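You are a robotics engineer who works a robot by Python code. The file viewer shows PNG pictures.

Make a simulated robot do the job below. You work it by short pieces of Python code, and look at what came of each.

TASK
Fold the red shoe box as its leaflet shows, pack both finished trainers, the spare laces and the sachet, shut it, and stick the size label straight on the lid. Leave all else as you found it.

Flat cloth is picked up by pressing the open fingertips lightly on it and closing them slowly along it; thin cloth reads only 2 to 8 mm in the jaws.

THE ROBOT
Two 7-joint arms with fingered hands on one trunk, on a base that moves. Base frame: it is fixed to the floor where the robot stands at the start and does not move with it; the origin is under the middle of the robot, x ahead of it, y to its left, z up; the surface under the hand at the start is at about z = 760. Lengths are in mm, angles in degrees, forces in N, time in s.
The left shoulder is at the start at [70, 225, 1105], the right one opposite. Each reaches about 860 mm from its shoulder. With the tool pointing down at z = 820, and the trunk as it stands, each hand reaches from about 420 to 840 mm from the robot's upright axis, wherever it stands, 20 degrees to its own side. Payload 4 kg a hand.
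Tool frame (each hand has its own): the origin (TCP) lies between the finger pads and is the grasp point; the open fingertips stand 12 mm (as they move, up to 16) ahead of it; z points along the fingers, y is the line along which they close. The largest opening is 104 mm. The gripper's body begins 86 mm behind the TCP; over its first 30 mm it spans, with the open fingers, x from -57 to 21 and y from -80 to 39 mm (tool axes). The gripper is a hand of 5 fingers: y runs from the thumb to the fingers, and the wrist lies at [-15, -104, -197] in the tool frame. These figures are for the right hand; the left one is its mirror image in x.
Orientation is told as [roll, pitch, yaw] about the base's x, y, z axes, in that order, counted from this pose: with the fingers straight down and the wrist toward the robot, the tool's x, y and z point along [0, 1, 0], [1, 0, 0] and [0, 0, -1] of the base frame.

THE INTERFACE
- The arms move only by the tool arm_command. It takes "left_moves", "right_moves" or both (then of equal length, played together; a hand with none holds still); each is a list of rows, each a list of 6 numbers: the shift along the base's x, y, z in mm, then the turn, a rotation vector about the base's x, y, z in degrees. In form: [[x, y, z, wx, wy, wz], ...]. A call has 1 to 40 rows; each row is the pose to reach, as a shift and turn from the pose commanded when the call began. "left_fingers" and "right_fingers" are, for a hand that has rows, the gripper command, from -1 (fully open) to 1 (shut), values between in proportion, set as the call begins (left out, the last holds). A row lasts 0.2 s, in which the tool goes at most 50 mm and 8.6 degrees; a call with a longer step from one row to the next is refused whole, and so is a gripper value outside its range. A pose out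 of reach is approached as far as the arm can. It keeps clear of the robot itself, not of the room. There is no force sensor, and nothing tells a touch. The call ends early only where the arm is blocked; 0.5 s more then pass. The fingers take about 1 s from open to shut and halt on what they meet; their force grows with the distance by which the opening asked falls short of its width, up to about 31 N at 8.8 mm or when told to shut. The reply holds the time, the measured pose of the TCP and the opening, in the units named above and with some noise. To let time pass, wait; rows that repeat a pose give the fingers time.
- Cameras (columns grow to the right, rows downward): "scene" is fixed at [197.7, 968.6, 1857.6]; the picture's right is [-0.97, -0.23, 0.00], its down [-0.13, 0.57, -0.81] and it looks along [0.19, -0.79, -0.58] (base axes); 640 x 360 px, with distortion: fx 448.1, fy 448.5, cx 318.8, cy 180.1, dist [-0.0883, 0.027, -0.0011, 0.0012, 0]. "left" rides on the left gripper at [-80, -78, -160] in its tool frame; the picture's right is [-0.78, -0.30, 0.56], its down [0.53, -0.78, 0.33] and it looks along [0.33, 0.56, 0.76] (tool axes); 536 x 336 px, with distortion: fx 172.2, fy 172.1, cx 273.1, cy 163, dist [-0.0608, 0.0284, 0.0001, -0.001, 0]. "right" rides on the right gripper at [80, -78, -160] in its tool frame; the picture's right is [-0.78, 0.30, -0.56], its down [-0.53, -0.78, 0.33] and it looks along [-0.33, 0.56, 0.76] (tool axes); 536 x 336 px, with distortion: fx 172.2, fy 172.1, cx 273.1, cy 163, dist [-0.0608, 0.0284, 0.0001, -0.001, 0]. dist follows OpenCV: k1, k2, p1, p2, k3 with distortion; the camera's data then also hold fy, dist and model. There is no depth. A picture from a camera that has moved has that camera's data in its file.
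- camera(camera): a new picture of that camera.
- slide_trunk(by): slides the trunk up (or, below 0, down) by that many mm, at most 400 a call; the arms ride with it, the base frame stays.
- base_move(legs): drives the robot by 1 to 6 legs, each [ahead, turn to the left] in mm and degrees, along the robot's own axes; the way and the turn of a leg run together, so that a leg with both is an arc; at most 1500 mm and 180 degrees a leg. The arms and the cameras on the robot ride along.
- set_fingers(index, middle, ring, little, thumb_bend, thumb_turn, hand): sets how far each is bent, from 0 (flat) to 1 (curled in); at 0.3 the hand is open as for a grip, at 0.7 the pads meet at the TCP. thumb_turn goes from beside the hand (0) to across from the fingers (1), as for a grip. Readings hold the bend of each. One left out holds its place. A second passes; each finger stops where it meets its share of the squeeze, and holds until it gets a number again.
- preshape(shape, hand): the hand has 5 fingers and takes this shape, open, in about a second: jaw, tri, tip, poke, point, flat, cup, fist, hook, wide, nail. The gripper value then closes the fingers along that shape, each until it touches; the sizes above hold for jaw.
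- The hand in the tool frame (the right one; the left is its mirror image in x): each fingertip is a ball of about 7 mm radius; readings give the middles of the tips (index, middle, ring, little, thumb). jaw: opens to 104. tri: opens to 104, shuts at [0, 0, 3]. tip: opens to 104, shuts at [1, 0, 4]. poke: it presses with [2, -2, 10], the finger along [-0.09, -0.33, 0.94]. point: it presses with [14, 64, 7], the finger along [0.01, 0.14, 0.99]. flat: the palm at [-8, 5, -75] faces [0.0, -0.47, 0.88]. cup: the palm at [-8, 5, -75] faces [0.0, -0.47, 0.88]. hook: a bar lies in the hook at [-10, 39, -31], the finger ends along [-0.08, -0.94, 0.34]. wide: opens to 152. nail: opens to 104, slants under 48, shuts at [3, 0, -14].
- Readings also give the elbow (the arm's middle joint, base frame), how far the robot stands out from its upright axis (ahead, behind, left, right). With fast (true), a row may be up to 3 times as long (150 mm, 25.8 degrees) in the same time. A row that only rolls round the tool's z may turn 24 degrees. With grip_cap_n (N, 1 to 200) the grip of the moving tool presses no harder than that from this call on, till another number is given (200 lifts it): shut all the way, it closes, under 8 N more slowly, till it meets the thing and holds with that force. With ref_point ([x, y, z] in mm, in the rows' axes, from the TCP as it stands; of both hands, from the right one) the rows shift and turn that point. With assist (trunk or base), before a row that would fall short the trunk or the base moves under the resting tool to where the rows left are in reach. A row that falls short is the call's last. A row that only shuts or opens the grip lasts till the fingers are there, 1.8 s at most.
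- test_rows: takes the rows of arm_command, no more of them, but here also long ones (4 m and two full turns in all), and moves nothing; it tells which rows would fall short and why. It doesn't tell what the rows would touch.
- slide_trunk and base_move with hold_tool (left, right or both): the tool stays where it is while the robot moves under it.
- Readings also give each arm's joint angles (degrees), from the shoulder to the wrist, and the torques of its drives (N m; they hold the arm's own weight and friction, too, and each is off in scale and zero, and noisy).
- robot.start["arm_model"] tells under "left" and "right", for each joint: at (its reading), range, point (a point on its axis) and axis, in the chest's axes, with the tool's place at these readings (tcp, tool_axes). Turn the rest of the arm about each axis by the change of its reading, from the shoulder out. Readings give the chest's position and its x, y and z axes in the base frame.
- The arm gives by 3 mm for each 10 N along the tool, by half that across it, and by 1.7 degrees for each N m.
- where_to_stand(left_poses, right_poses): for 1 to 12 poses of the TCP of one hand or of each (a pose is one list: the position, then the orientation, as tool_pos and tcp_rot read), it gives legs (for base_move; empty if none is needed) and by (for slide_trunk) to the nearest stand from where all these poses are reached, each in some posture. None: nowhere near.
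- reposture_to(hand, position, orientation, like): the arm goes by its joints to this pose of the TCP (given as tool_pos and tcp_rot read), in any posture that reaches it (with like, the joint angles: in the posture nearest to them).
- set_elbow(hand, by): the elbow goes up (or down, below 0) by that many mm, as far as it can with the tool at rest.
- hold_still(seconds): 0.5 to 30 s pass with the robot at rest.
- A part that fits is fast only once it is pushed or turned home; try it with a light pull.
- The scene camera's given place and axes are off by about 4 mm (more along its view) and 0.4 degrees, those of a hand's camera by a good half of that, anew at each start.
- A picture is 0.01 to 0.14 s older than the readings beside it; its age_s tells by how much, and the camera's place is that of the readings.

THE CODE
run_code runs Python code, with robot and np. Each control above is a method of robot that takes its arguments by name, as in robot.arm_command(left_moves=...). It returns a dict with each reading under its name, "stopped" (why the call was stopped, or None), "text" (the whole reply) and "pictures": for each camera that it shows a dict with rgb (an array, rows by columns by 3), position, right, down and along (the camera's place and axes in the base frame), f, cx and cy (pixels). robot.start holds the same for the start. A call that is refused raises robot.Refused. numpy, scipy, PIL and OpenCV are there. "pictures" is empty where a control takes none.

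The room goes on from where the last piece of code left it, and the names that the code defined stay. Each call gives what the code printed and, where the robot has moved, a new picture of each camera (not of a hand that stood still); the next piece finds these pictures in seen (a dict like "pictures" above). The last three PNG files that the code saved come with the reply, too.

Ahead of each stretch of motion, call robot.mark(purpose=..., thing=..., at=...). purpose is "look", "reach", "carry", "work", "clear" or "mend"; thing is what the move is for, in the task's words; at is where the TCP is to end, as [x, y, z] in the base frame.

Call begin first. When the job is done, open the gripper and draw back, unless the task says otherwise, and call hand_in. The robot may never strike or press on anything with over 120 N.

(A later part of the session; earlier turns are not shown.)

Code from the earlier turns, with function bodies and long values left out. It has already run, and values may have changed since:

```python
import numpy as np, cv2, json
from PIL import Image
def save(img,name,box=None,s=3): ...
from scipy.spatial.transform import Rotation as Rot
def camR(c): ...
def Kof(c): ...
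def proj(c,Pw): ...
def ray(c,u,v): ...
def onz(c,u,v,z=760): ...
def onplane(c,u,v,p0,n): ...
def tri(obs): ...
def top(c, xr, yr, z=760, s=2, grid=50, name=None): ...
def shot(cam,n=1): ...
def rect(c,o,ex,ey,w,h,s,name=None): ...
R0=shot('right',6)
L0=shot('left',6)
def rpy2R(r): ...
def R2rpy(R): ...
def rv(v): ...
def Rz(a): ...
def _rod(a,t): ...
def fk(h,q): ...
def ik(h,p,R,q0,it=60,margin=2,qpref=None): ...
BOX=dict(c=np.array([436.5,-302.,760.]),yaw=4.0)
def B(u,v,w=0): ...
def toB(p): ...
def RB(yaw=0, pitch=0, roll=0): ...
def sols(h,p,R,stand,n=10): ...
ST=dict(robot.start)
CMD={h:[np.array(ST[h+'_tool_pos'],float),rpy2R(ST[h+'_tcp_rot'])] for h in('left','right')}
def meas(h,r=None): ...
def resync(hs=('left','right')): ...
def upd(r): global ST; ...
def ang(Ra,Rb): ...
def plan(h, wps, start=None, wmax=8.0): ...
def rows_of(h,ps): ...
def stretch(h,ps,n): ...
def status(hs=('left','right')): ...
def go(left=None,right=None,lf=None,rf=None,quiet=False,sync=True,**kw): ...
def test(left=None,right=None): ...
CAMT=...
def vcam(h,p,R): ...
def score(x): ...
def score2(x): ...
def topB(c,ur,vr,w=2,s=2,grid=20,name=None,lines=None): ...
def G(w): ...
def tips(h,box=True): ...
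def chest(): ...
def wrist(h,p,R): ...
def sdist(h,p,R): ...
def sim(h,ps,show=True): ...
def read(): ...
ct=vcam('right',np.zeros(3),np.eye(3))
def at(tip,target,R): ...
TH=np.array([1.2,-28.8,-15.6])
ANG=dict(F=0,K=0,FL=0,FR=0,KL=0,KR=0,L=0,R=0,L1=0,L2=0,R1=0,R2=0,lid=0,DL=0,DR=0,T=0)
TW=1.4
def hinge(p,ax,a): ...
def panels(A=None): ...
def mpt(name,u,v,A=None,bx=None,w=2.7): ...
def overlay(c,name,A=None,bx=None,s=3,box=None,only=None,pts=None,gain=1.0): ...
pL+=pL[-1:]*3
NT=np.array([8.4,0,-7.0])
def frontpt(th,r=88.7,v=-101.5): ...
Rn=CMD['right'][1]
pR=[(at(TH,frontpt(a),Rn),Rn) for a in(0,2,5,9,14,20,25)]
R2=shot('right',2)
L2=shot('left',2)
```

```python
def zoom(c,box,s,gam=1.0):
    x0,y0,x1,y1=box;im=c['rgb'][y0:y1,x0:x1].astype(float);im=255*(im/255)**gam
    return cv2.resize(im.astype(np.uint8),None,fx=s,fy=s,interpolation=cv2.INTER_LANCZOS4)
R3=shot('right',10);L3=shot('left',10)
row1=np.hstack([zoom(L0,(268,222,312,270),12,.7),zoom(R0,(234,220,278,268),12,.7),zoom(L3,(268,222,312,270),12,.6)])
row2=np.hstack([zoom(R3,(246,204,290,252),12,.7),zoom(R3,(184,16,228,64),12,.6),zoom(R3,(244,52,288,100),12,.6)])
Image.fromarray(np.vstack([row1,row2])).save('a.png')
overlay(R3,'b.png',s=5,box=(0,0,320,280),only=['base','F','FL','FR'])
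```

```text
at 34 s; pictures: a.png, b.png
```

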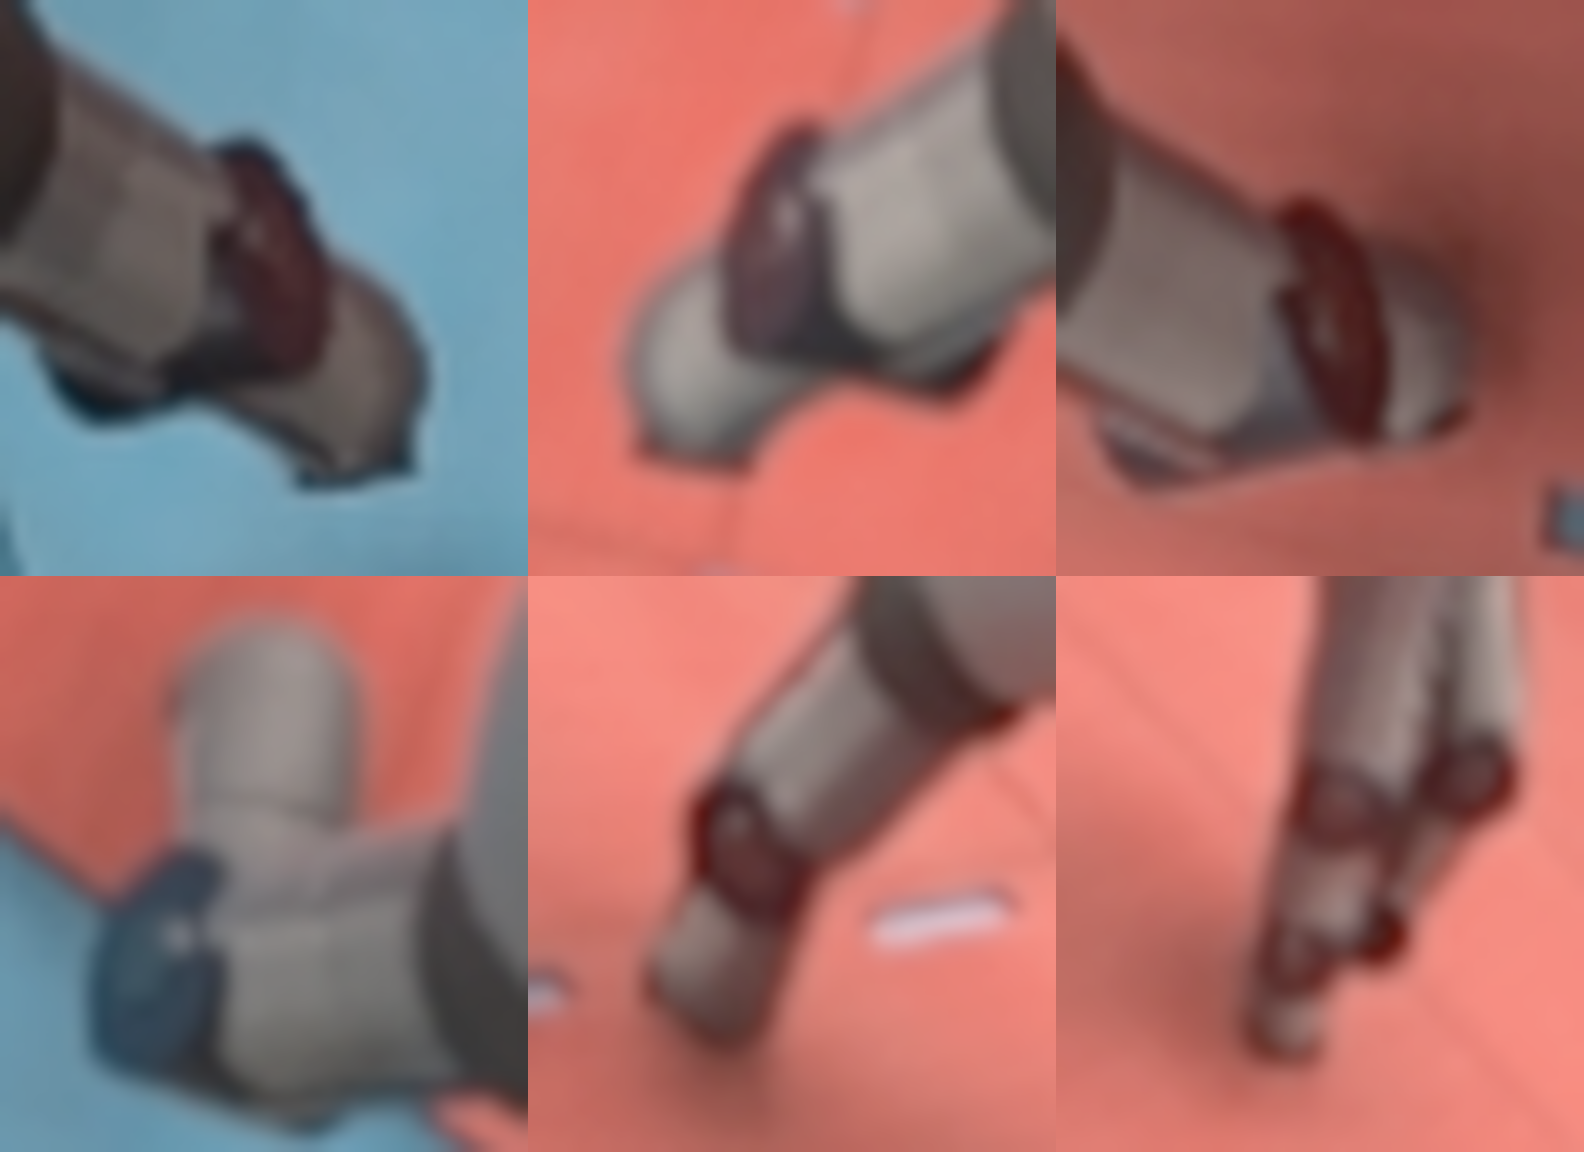

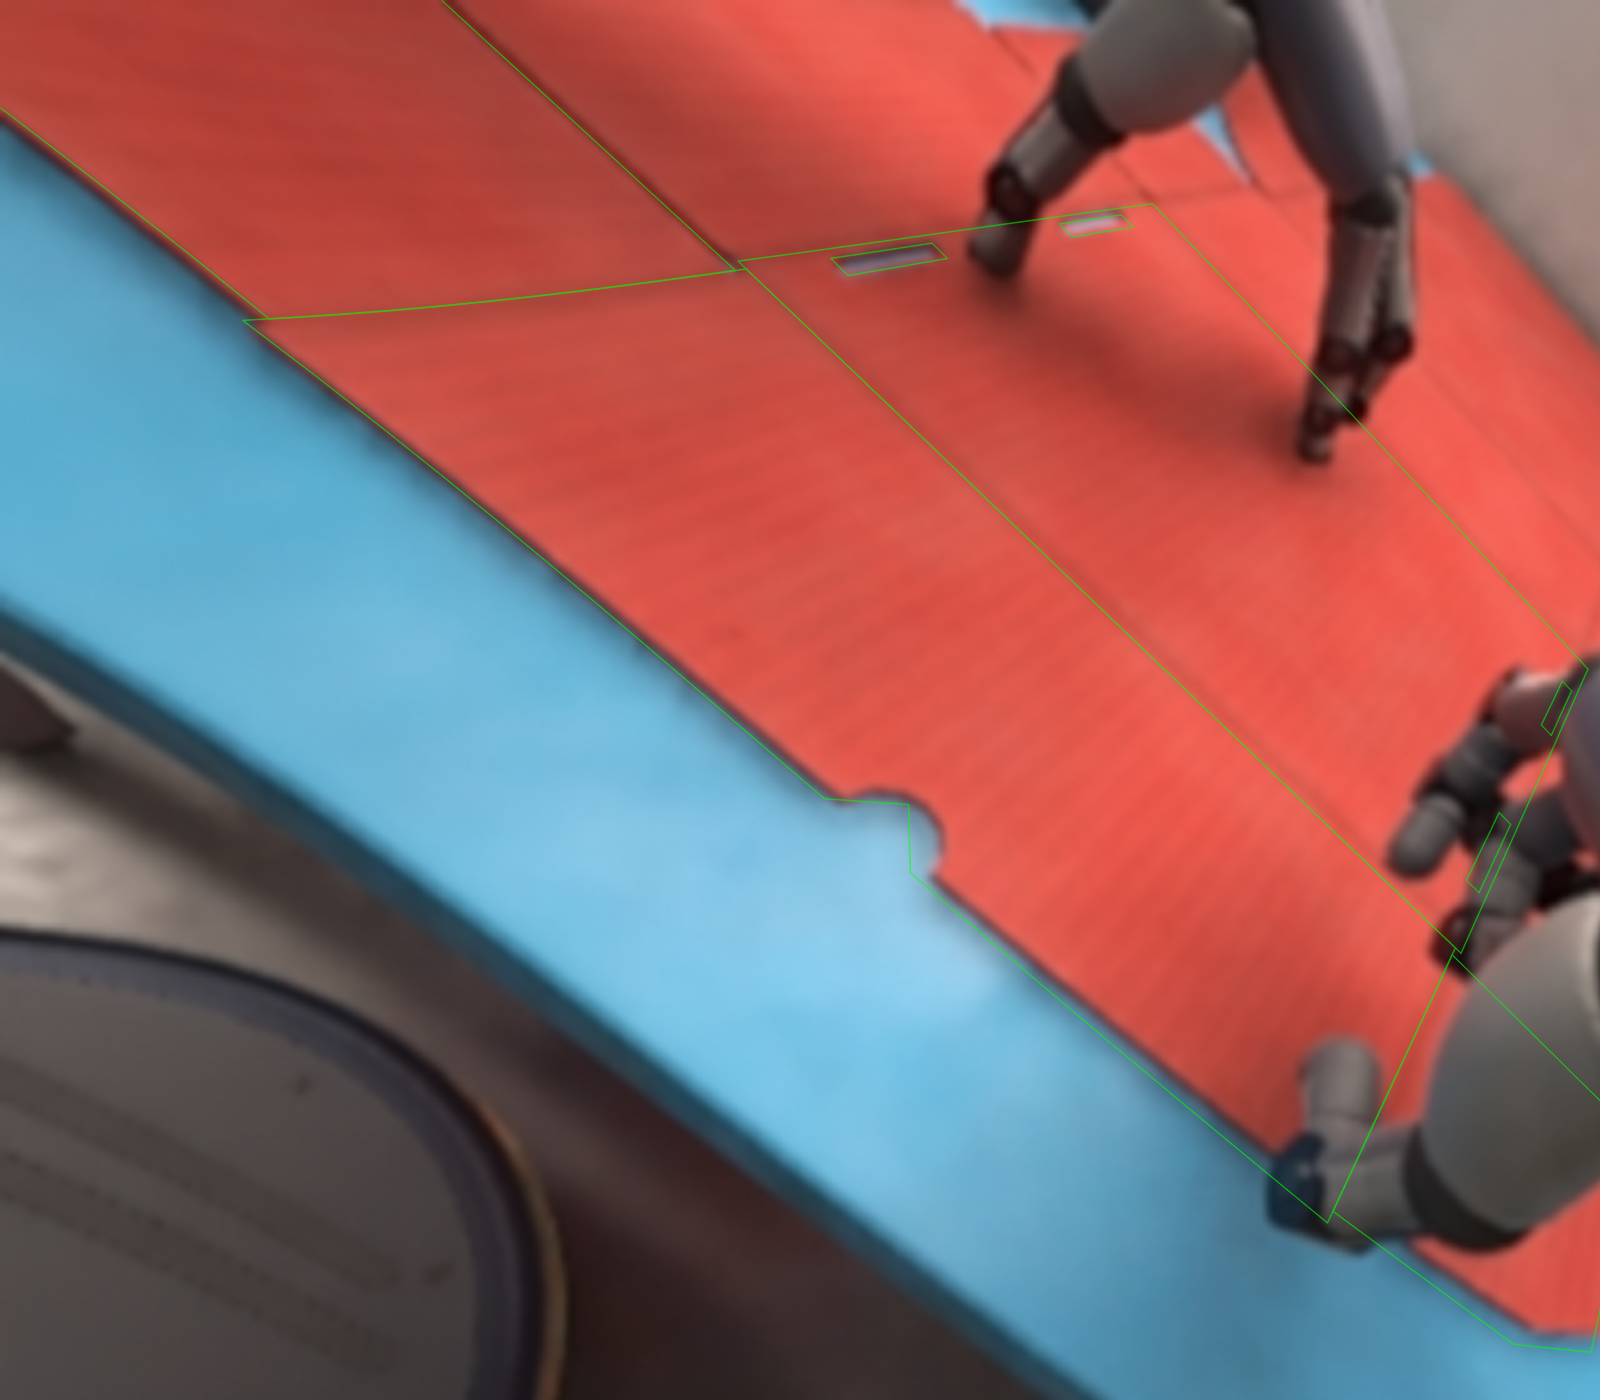

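```python
print(proj(ct,np.array([[0,-58.3,2.2],[1.7,-28.5,-15.5]])))
for x in(7,9,11,13):
    a=onplane(ct,258.8,236.7,(x+1.5,0,0),(1,0,0));b=onplane(ct,254.1,239.9,(x,0,0),(1,0,0))
    ta=onplane(ct,246+268/12-.5,204+(708-576)/12-.5,(1.5,0,0),(1,0,0));tb=onplane(ct,247.8,251.6,(0,0,0),(1,0,0))
    da=(ta-a)[1:];db=(tb-b)[1:]
    print(x,a.round(1),ta.round(1),np.linalg.norm(da).round(1),np.degrees(np.arctan2(da[1],da[0])).round(1),'|',b.round(1),tb.round(1),np.linalg.norm(db).round(1),np.degrees(np.arctan2(db[1],db[0])).round(1))
# nail corners of the open right thumb
for px,x in(((640-528,458),6),((750-528,472),-6)):
    print(onplane(ct,234+px[0]/12-.5,220+px[1]/12-.5,(x,0,0),(1,0,0)).round(1))
cl=vcam('left',np.zeros(3),np.eye(3))
print(proj(cl,np.array([[0.9,-58.3,1.8]])),268+345/12-.5,222+385/12-.5)
for px,x in(((415,472),-6),((298,488),6)):
    print(onplane(cl,268+px[0]/12-.5,222+px[1]/12-.5,(x,0,0),(1,0,0)).round(1))
```

```text
[[249.71362855 248.59643271]
 [268.06490867 216.72275163]]
7 [  8.5 -50.3 -23.7] [  1.5 -25.9 -13.3] 26.5 23.2 | [  7.  -52.5 -14.4] [  0.  -61.2   3.9] 20.2 115.3
9 [ 10.5 -51.  -27.5] [  1.5 -25.9 -13.3] 28.9 29.6 | [  9.  -53.2 -18.4] [  0.  -61.2   3.9] 23.7 109.7
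11 [ 12.5 -51.8 -31.3] [  1.5 -25.9 -13.3] 31.6 34.9 | [ 11.  -53.9 -22.4] [  0.  -61.2   3.9] 27.3 105.5
13 [ 14.5 -52.6 -35.1] [  1.5 -25.9 -13.3] 34.5 39.4 | [ 13.  -54.6 -26.4] [  0.  -61.2   3.9] 31.0 102.3
[  6.  -68.   -3.1]
[ -6.  -65.6   2.5]
[[295.40991644 248.91636787]] 296.25 253.58333333333334
[ -6.  -70.2  -7.5]
[  6.  -68.   -2.8]
at 34 s; pictures: none, as the robot has not moved
```

```python
BOX['c']=B(0.8,0,0);BOX['yaw']+=0.55
resync(['right'])
TH=np.array([1.5,-28.6,-15.5])
Rn=RB(40,12,4)
pR=plan('right',[(at(TH,B(-199,-80,20),Rn),Rn,20),(at(TH,B(-197,-80,6.8),Rn),Rn,7)])
robot.mark(purpose='mend',thing='front wall of the red shoe box',at=at(TH,B(-184,-80,14),Rn).round().tolist())
sim('right',pR)
go(right=pR);print(tips('right'))
R2=shot('right',1);overlay(R2,'a.png',s=7,box=(170,110,380,270),only=['base','F','FL','FR'])
```

```text
(275, 0, [-19, 81, -34, 136, -7, -35, 73], [52, -711, 1117])
(286, 0, [-19, 82, -35, 134, -8, -27, 70], [54, -712, 1122])
(298, 0, [-17, 83, -37, 132, -7, -19, 65], [56, -712, 1123])
(311, 0, [-11, 83, -43, 129, -1, -11, 56], [60, -711, 1122])
(317, 0, [-10, 81, -44, 128, 0, -11, 54], [59, -710, 1115])
(322, 0, [-10, 80, -45, 127, 1, -11, 53], [59, -709, 1109])
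(322, 0, [-10, 80, -45, 127, 1, -11, 53], [59, -709, 1109])
right box [-172.6  -62.     0.3] pos [ 279.  -379.5  760.3] rpy [3.9, -12.1, 45.6] err [ 0.2 -1.8  2.8] 0.2 w 40.0 q [-10, 81, -44, 127, 1, -11, 53] elb [60, -708, 1108]
[[-154.2  -46.8   18.9]
 [-174.9  -79.6   44.7]
 [-167.9  -95.5   51.2]
 [-161.9 -106.5   56.4]
 [-196.7  -81.5    9.4]]
at 37 s; pictures: scene, right, a.png
```

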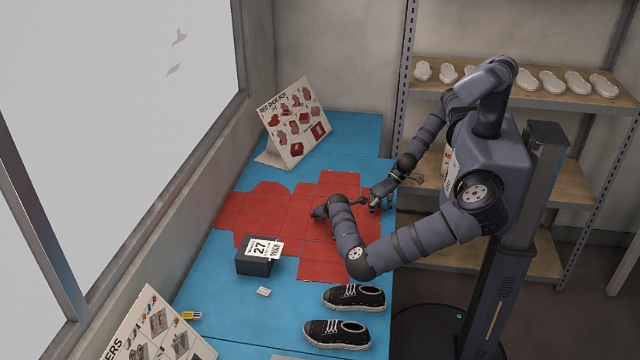

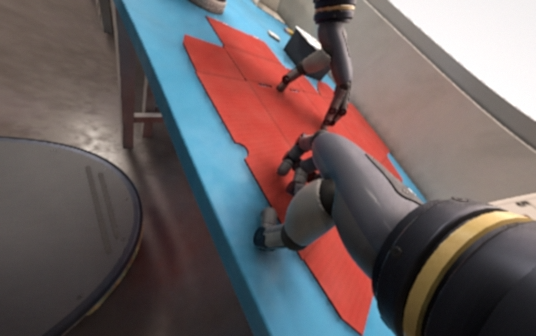

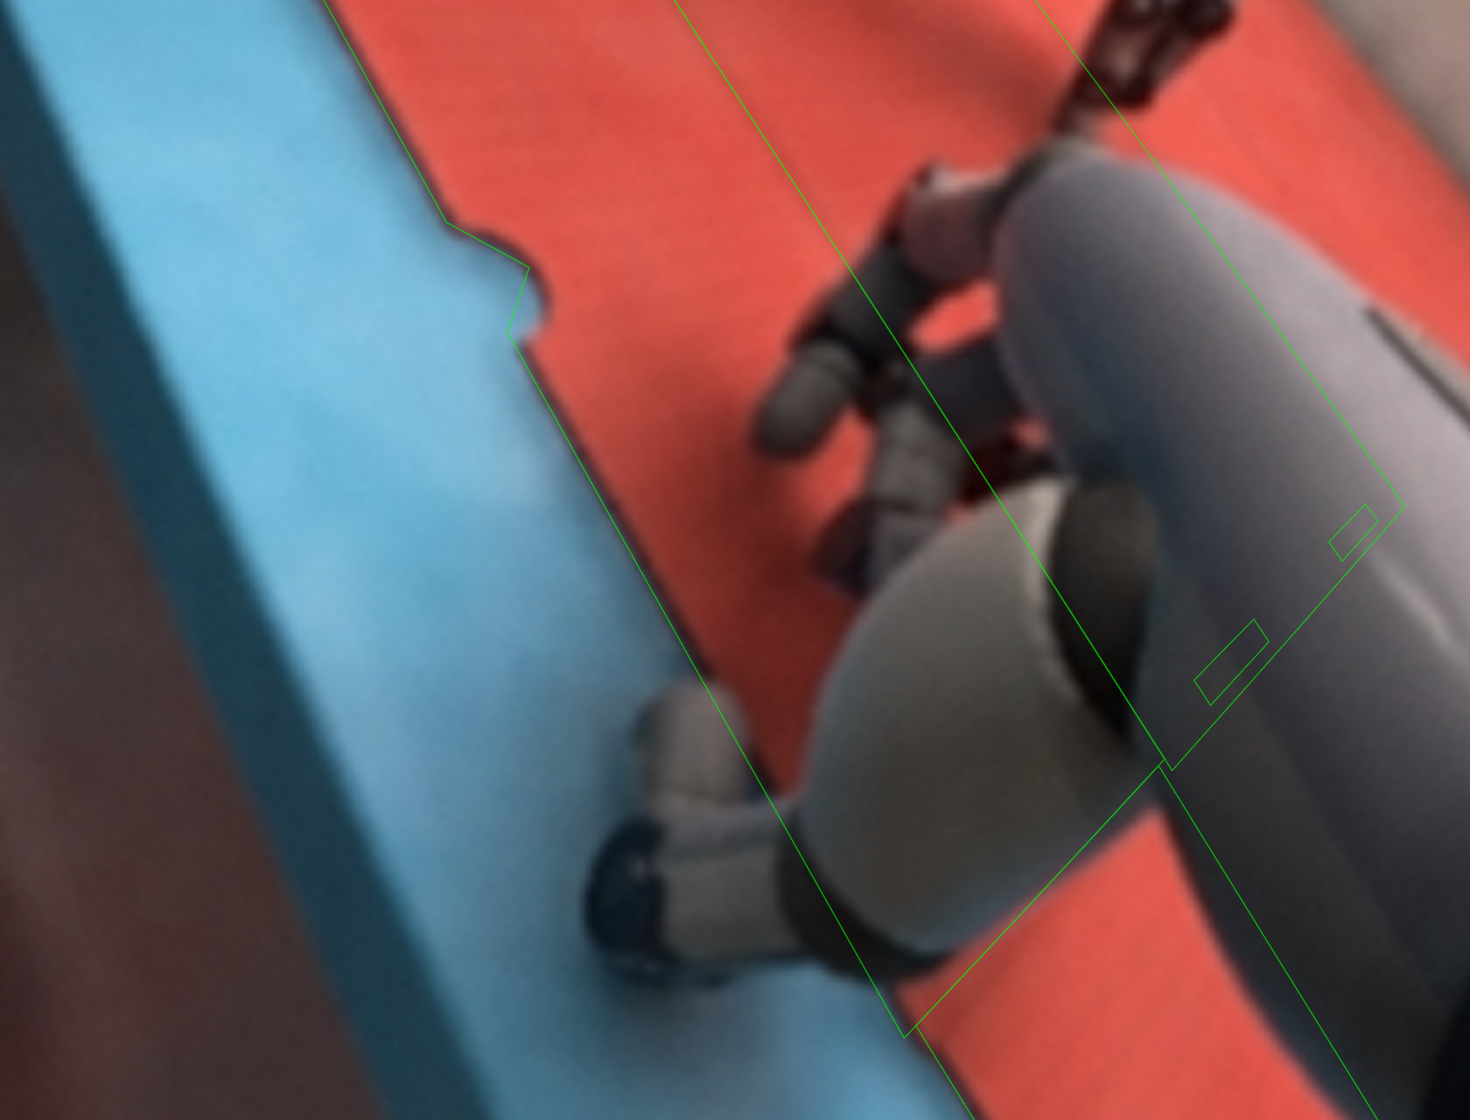

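```python
r=upd(robot.set_fingers(index=0.92,hand='right'));print(ST['right_fingertips'],ST['right_bend']);print(tips('right'))
TH=np.array(ST['right_fingertips'][4])
if abs(TH[1]+28.6)<3 and abs(TH[2]+15.5)<3:
    TH=np.array([1.5,-28.6,-15.5])
    Rn=RB(25,-2,1)
    pR=plan('right',[(at(TH,B(-197,-80,10),RB(32,5,2)),RB(32,5,2),10),(at(TH,B(-196,-80,6.3),Rn),Rn,7)])
    go(right=pR);print(ST['right_fingertips']);print(tips('right'))
    R2=shot('right',1);overlay(R2,'a.png',s=7,box=(170,110,380,270),only=['base','F','FL','FR'])
```

```text
[[6.5, -5.9, -33.8], [-8.8, -3.5, -46.9], [-24.9, -6.9, -55.4], [-36.8, -8.2, -61.8], [1.7, -28.3, -15.3]] [0.86, 0.93, 0.95, 0.96, 0.43, 1.0]
[[-185.1  -67.8   30.6]
 [-174.9  -80.2   42.9]
 [-168.   -96.1   49.5]
 [-162.  -107.1   54.7]
 [-196.7  -82.1    7.6]]
right box [-169.4  -70.2   -8. ] pos [ 283.  -387.3  752. ] rpy [0.8, 1.8, 30.8] err [ 0.7 -0.9  2.2] 0.5 w 15.9 q [-1, 74, -48, 132, 15, -41, 48] elb [67, -701, 1080]
[[5.5, -15.6, -43.2], [-8.8, -3.5, -46.9], [-24.9, -6.9, -55.4], [-36.8, -8.2, -61.8], [3.6, -28.0, -15.3]]
[[-184.4  -71.9   35.7]
 [-167.2  -79.6   38.9]
 [-163.1  -95.6   47.2]
 [-158.9 -106.9   53.5]
 [-195.7  -78.9    8.2]]
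at 42 s; pictures: scene, right, a.png
```

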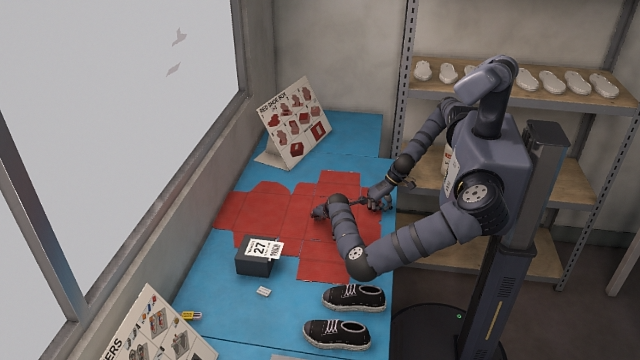

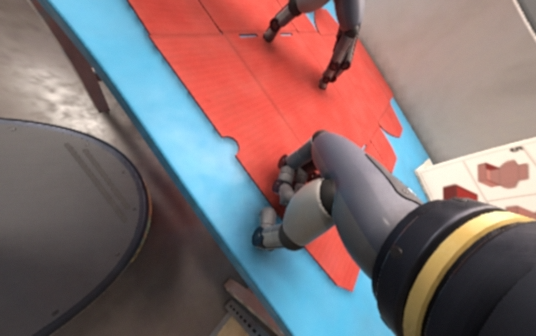

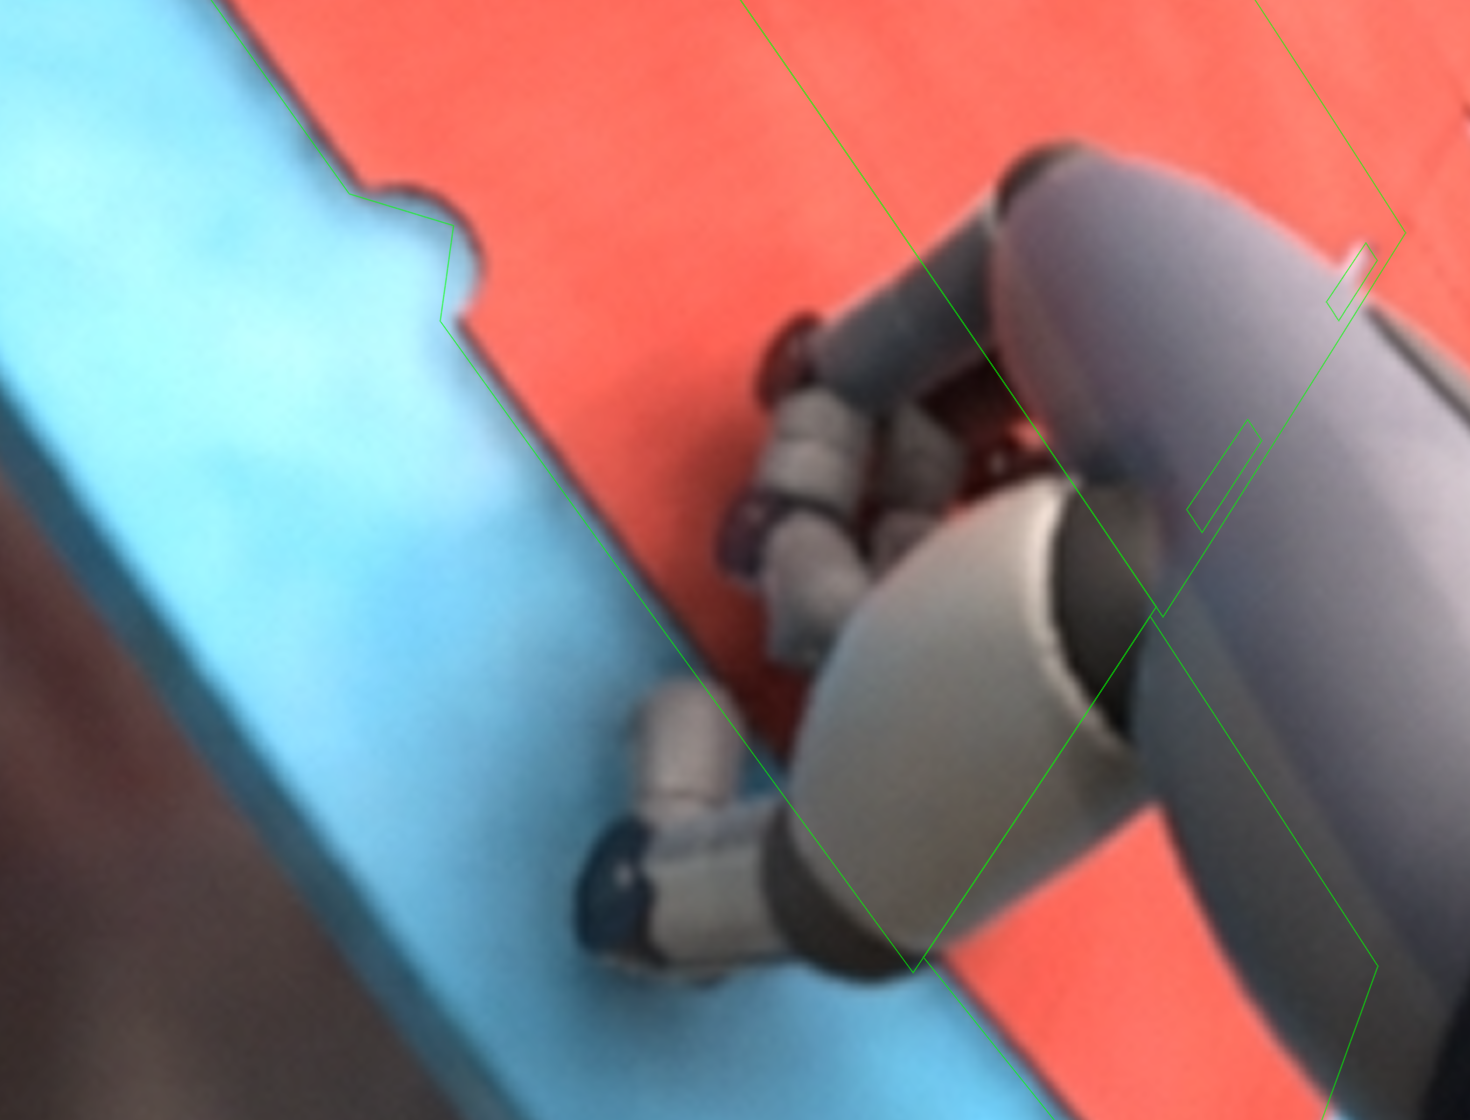

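```python
def campose(h,c):
    t,A=CAMT[h];R=camR(c).T@A;u_,s_,vt=np.linalg.svd(R);R=u_@vt;return c['position']-R@t,R
def settled(h,n=4):
    ps=[campose(h,shot(h)) for i in range(n)];p=np.mean([a[0] for a in ps],0);R=Rot.from_matrix([a[1] for a in ps]).mean().as_matrix()
    print(h,'settled',toB(p).round(1),'err',((p-CMD[h][0])@Rz(BOX['yaw'])).round(1),'sd',np.std([a[0] for a in ps],0).round(1),'ang',round(ang(R,CMD[h][1]),2));return p,R
p,R=settled('right');print(toB(p+R@TH))
pR=[(at(TH,B(u,-80,w),Rn),Rn) for u,w in[(-192,6.3),(-188,6.3),(-185,6.3),(-183.5,7),(-183,11),(-182,16),(-181,20)]]
robot.mark(purpose='work',thing='front wall of the red shoe box',at=pR[-1][0].round().tolist())
go(right=pR);print(tips('right'))
R2=shot('right',1);overlay(R2,'a.png',s=5,box=(100,0,400,300),only=['base','F','FL','FR']);L2=shot('left',1);overlay(L2,'b.png',only=['base','F','FL','FR'])
```

```text
right settled [-167.8  -68.5   -7.9] err [2.3 0.8 2.3] sd [0. 0. 0.] ang 0.37
[-193.70188295  -79.32209756    8.57238017]
right box [-157.7  -70.9    3.6] pos [ 294.7 -386.9  763.6] rpy [1.0, 2.0, 30.2] err [-2.7 -1.6  0.1] 0.2 w 18.0 q [2, 75, -48, 133, 20, -43, 46] elb [72, -699, 1078]
[[-172.5  -72.5   47.4]
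 [-155.4  -80.4   50.4]
 [-151.4  -96.5   58.8]
 [-147.4 -107.8   65. ]
 [-185.7  -80.2   17.8]]
at 49 s; pictures: scene, right, a.png, b.png
```

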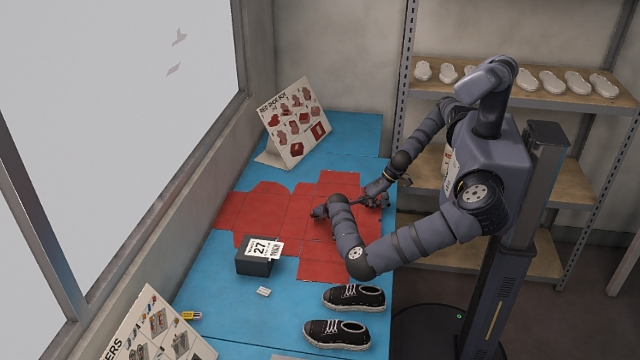

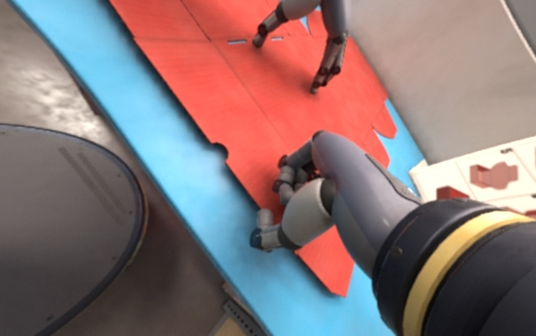

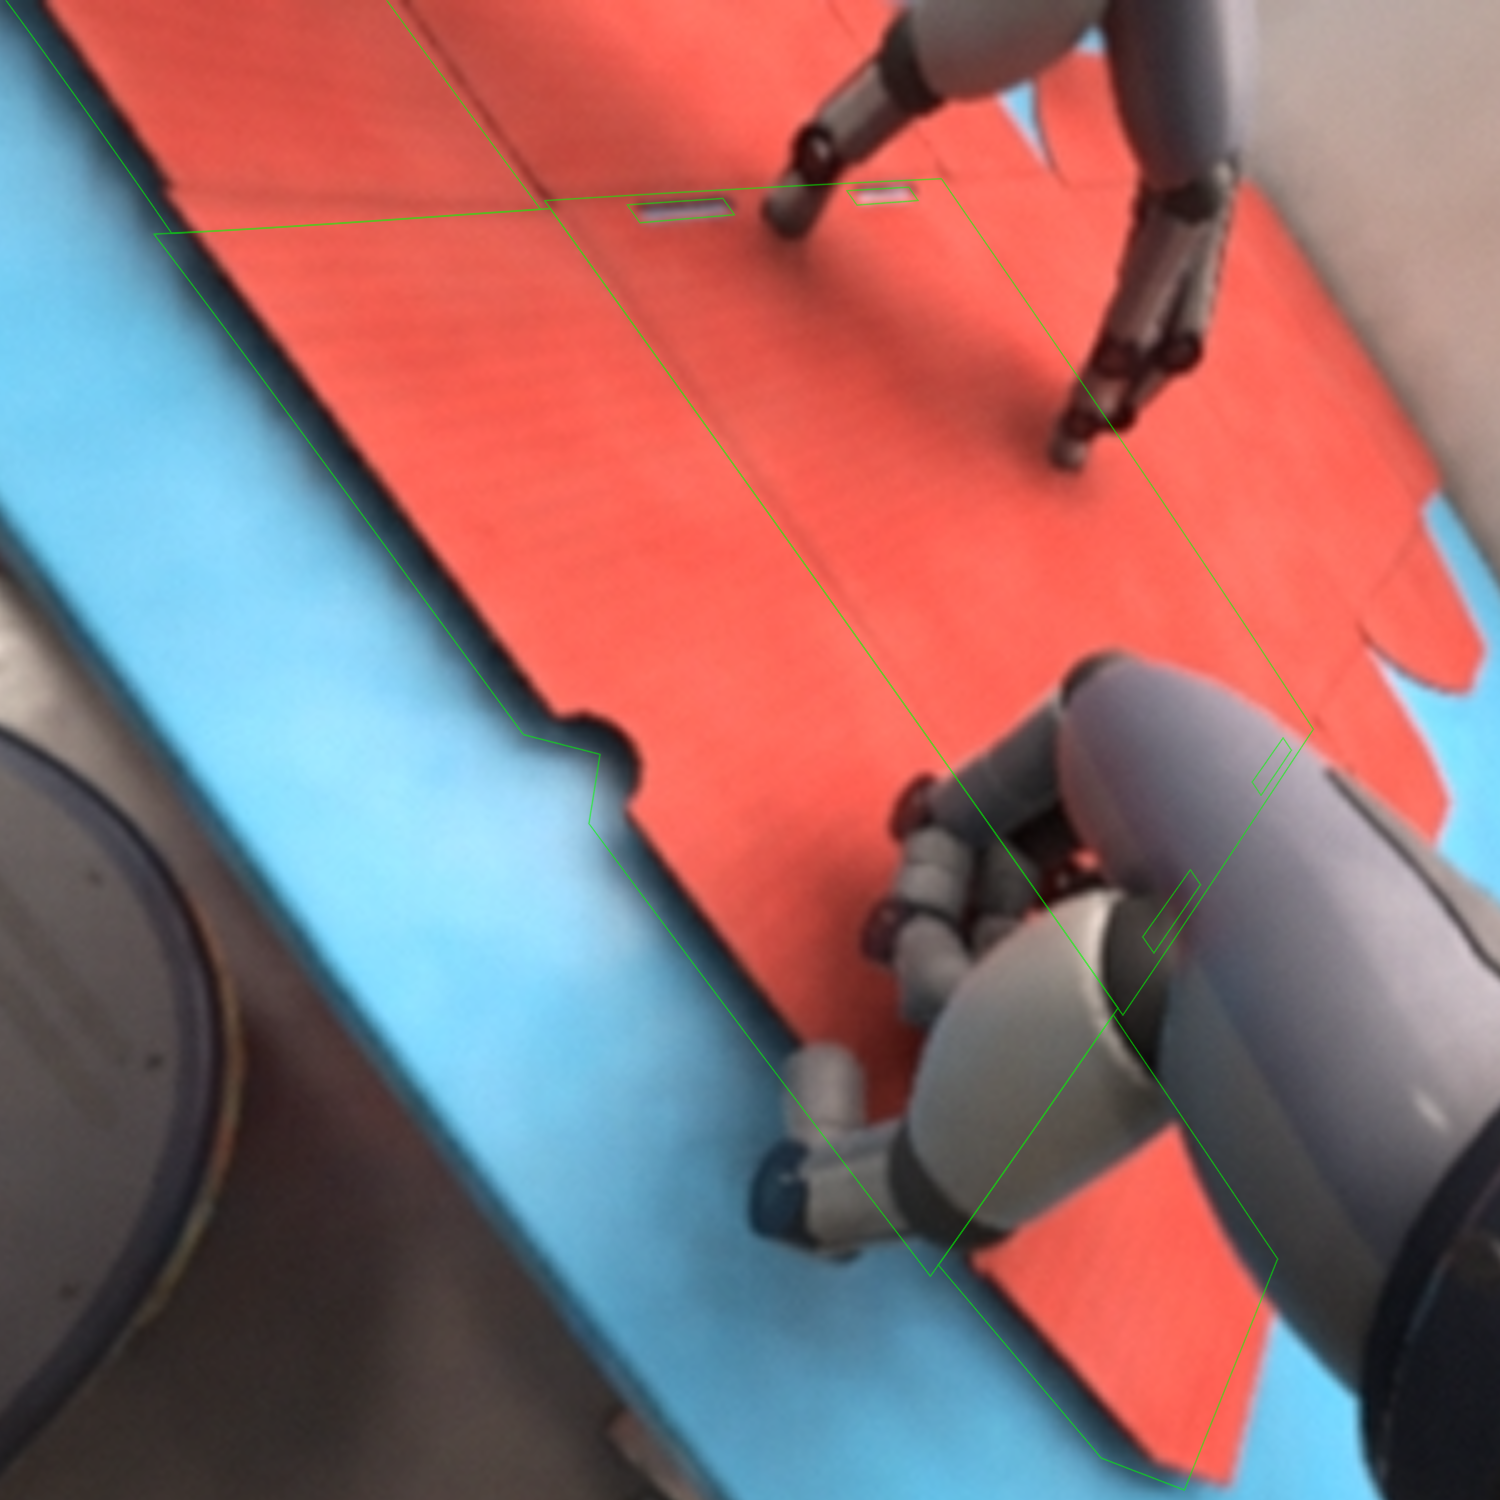

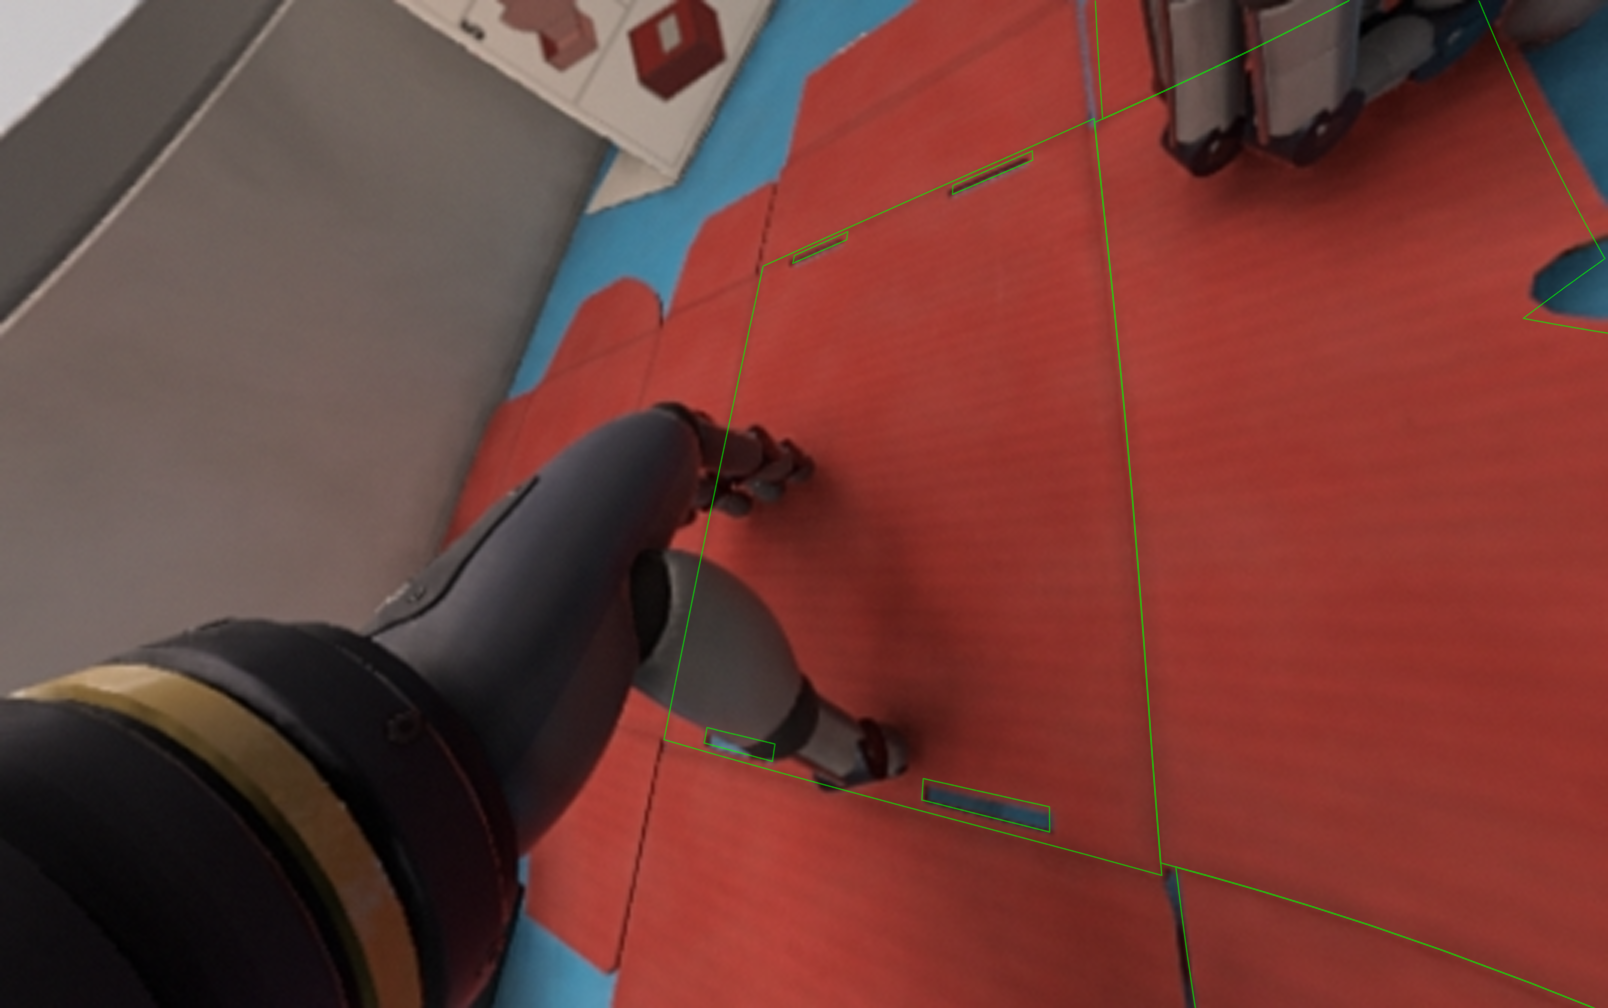

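```python
def fpt(th,r,off,v=-80):
    t=np.radians(th);return B(-92-r*np.cos(t)-off[0],v,1.4+r*np.sin(t)-off[1])
o1=(4.2,-6.8);o2=(8,-7.5)
pR=[(at(TH,fpt(a,86.3,o1),Rn),Rn) for a in(12,18,25,33,41,49,57,65,73,81)]+[(at(TH,fpt(a,r_,o2),Rn),Rn) for a,r_ in((91,84),(98,81),(104,79),(106,78))]
print([round(sdist('right',*a)) for a in pR])
robot.mark(purpose='work',thing='front wall of the red shoe box',at=pR[-1][0].round().tolist())
r=test(right=pR)
if 'fall short' not in r['text']:
    go(right=pR);print(tips('right'))
    R2=shot('right',1);L2=shot('left',1);overlay(R2,'a.png',dict(F=106),only=['base','F','FL','FR']);overlay(L2,'b.png',dict(F=106),only=['base','F','FL','FR'])
```

```text
[290, 285, 281, 278, 277, 278, 282, 287, 294, 302, 312, 322, 330, 333]
every row is in reach
right fingertips at the last pose, as now bent (base frame): [[386.0, -380.0, 871.0], [403.0, -387.0, 875.0], [409.0, -402.0, 883.0], [414.0, -413.0, 889.0], [373.0, -389.0, 842.0]]
right box [-53.3 -72.4  68.4] pos [ 398.8 -378.5  828.4] rpy [0.9, 2.1, 30.3] err [-0.7 -3.2  1. ] 0.2 w 16.5 q [23, 66, -44, 125, 47, -56, 28] elb [127, -681, 1054]
[[ -68.   -73.9  112.2]
 [ -50.9  -81.8  115.3]
 [ -46.9  -97.9  123.6]
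 [ -42.8 -109.2  129.9]
 [ -80.7  -80.6   84.5]]
at 53 s; pictures: scene, right, a.png, b.png
```

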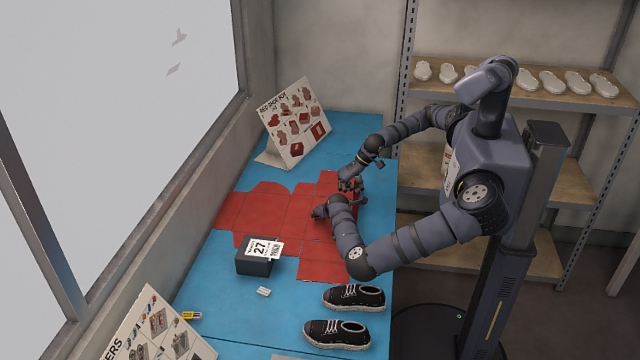

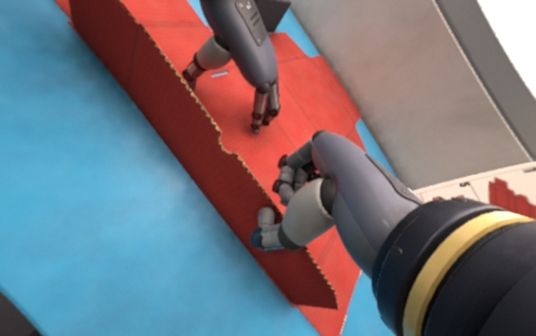

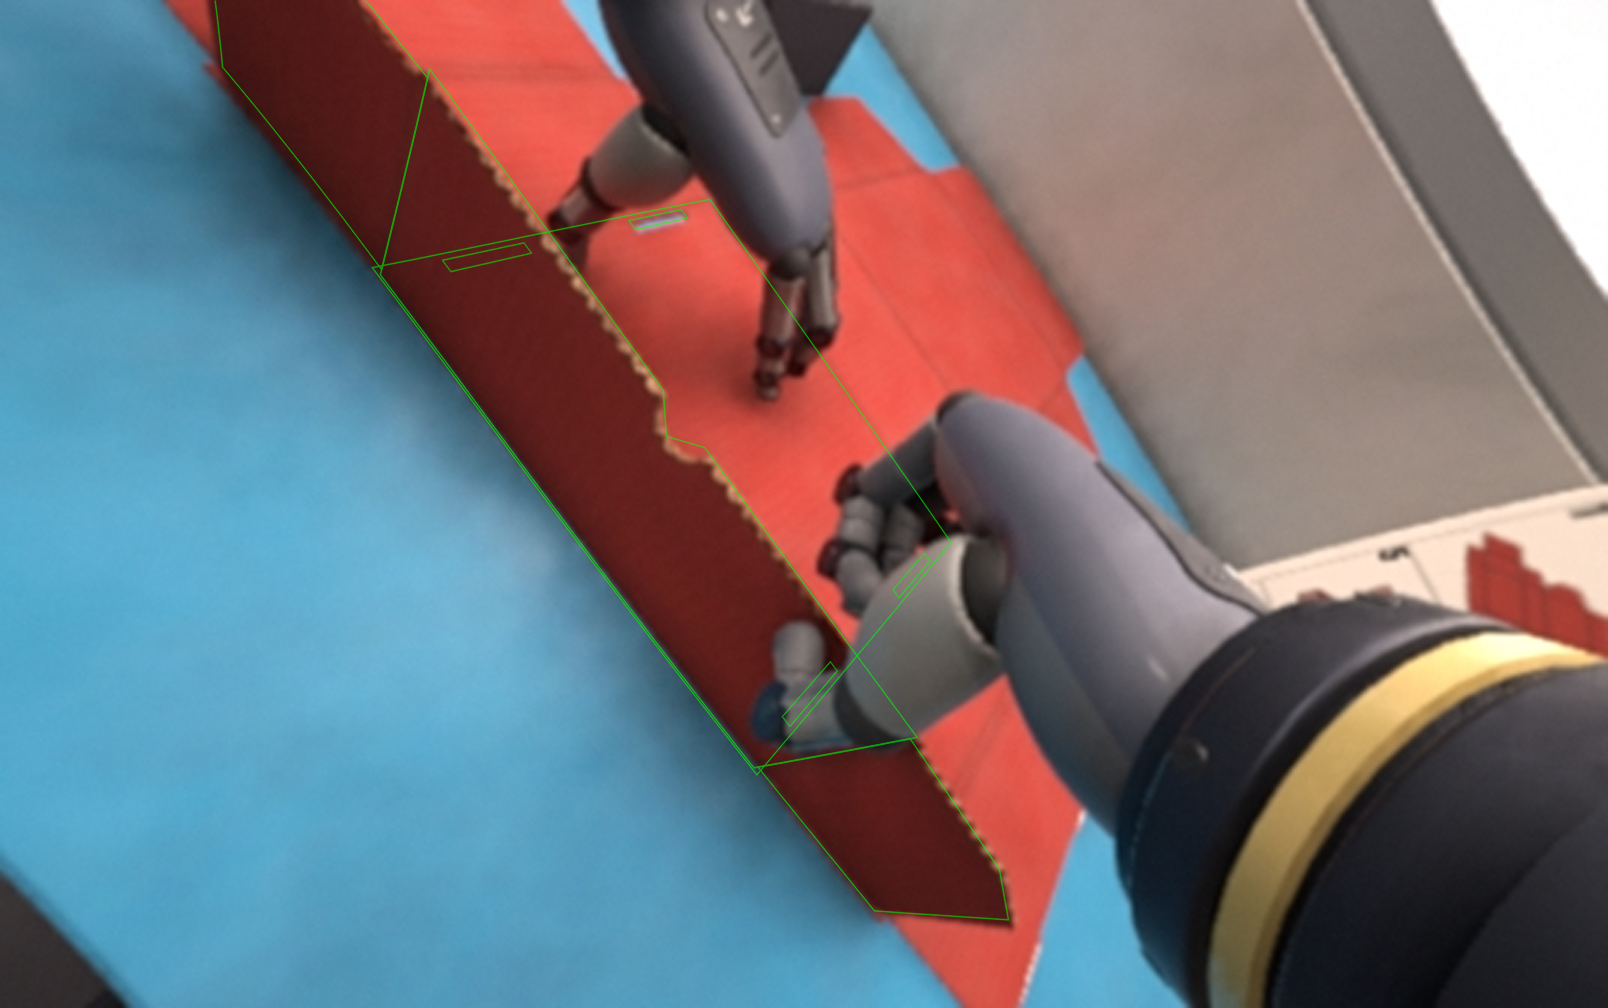

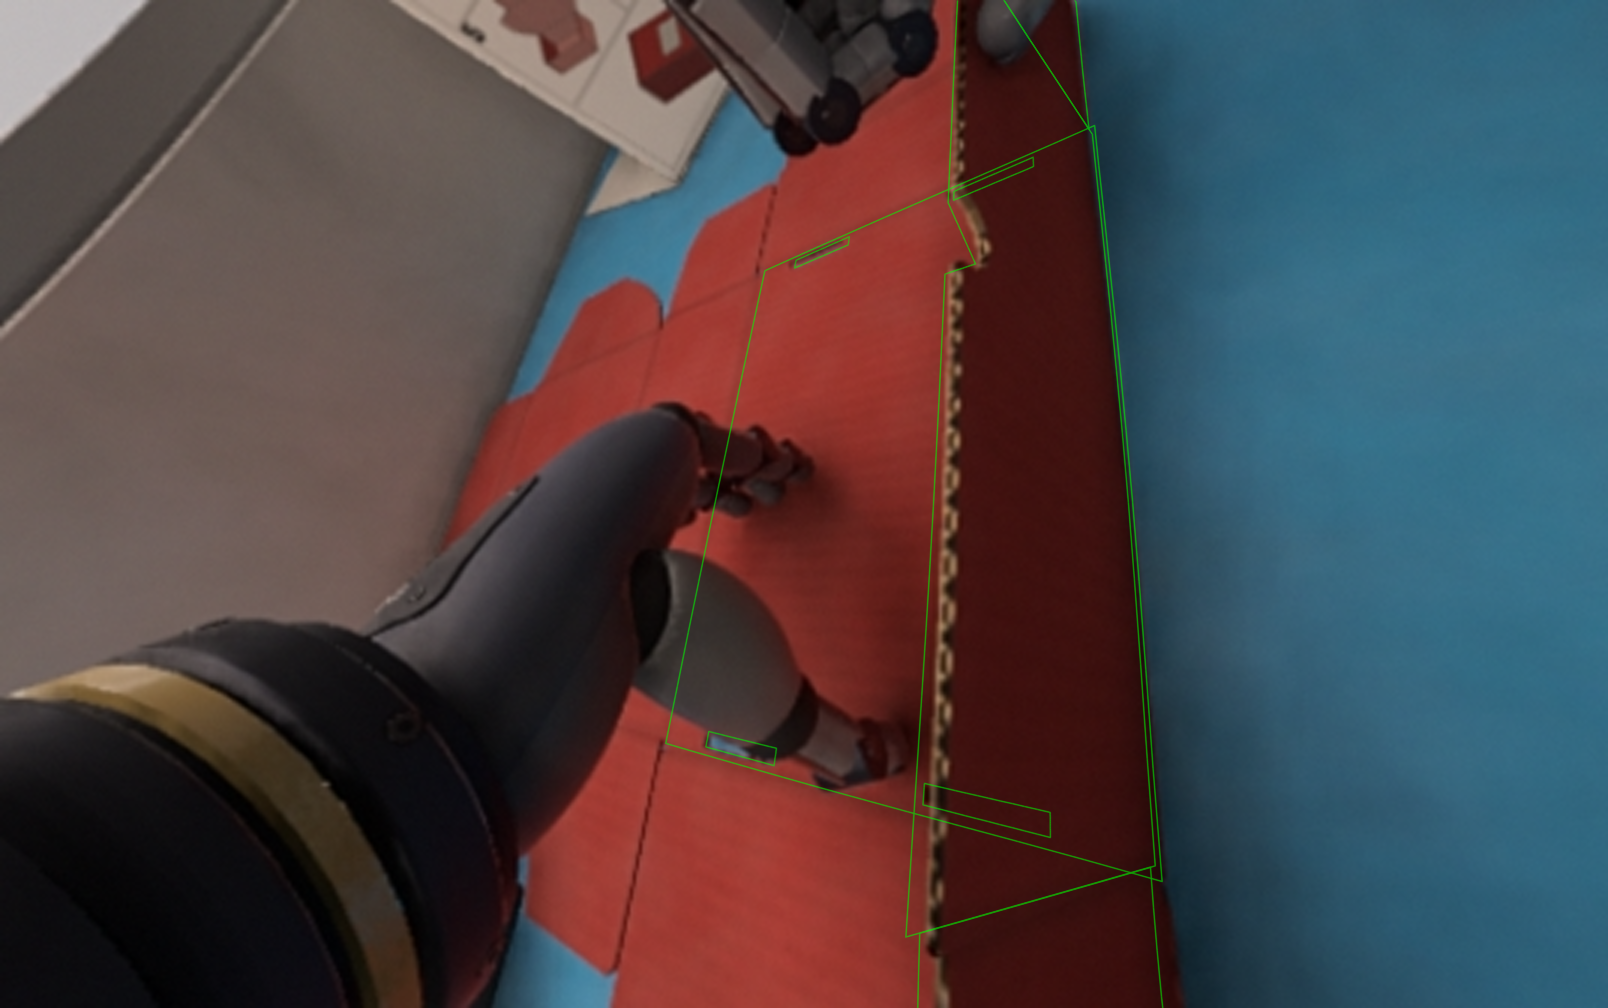

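```python
pR=[(at(TH,fpt(a,78,o2),Rn),Rn) for a in(96,84,72,64)]
robot.mark(purpose='clear',thing='front wall of the red shoe box',at=pR[-1][0].round().tolist())
go(right=pR);print(tips('right'))
R2=shot('right',1);L2=shot('left',1);overlay(R2,'a.png',dict(F=80),only=['base','F','FL','FR']);overlay(L2,'b.png',dict(F=80),only=['base','F','FL','FR'])
```

```text
right box [-105.7  -72.2   62.3] pos [ 346.6 -383.3  822.3] rpy [0.8, 1.9, 30.2] err [ 2.5 -3.  -0.2] 0.3 w 16.7 q [14, 74, -43, 134, 39, -51, 37] elb [97, -698, 1080]
[[-120.6  -73.7  106.1]
 [-103.5  -81.6  109.2]
 [ -99.6  -97.7  117.5]
 [ -95.5 -109.   123.8]
 [-132.7  -81.8   77.5]]
at 55 s; pictures: scene, right, a.png, b.png
```

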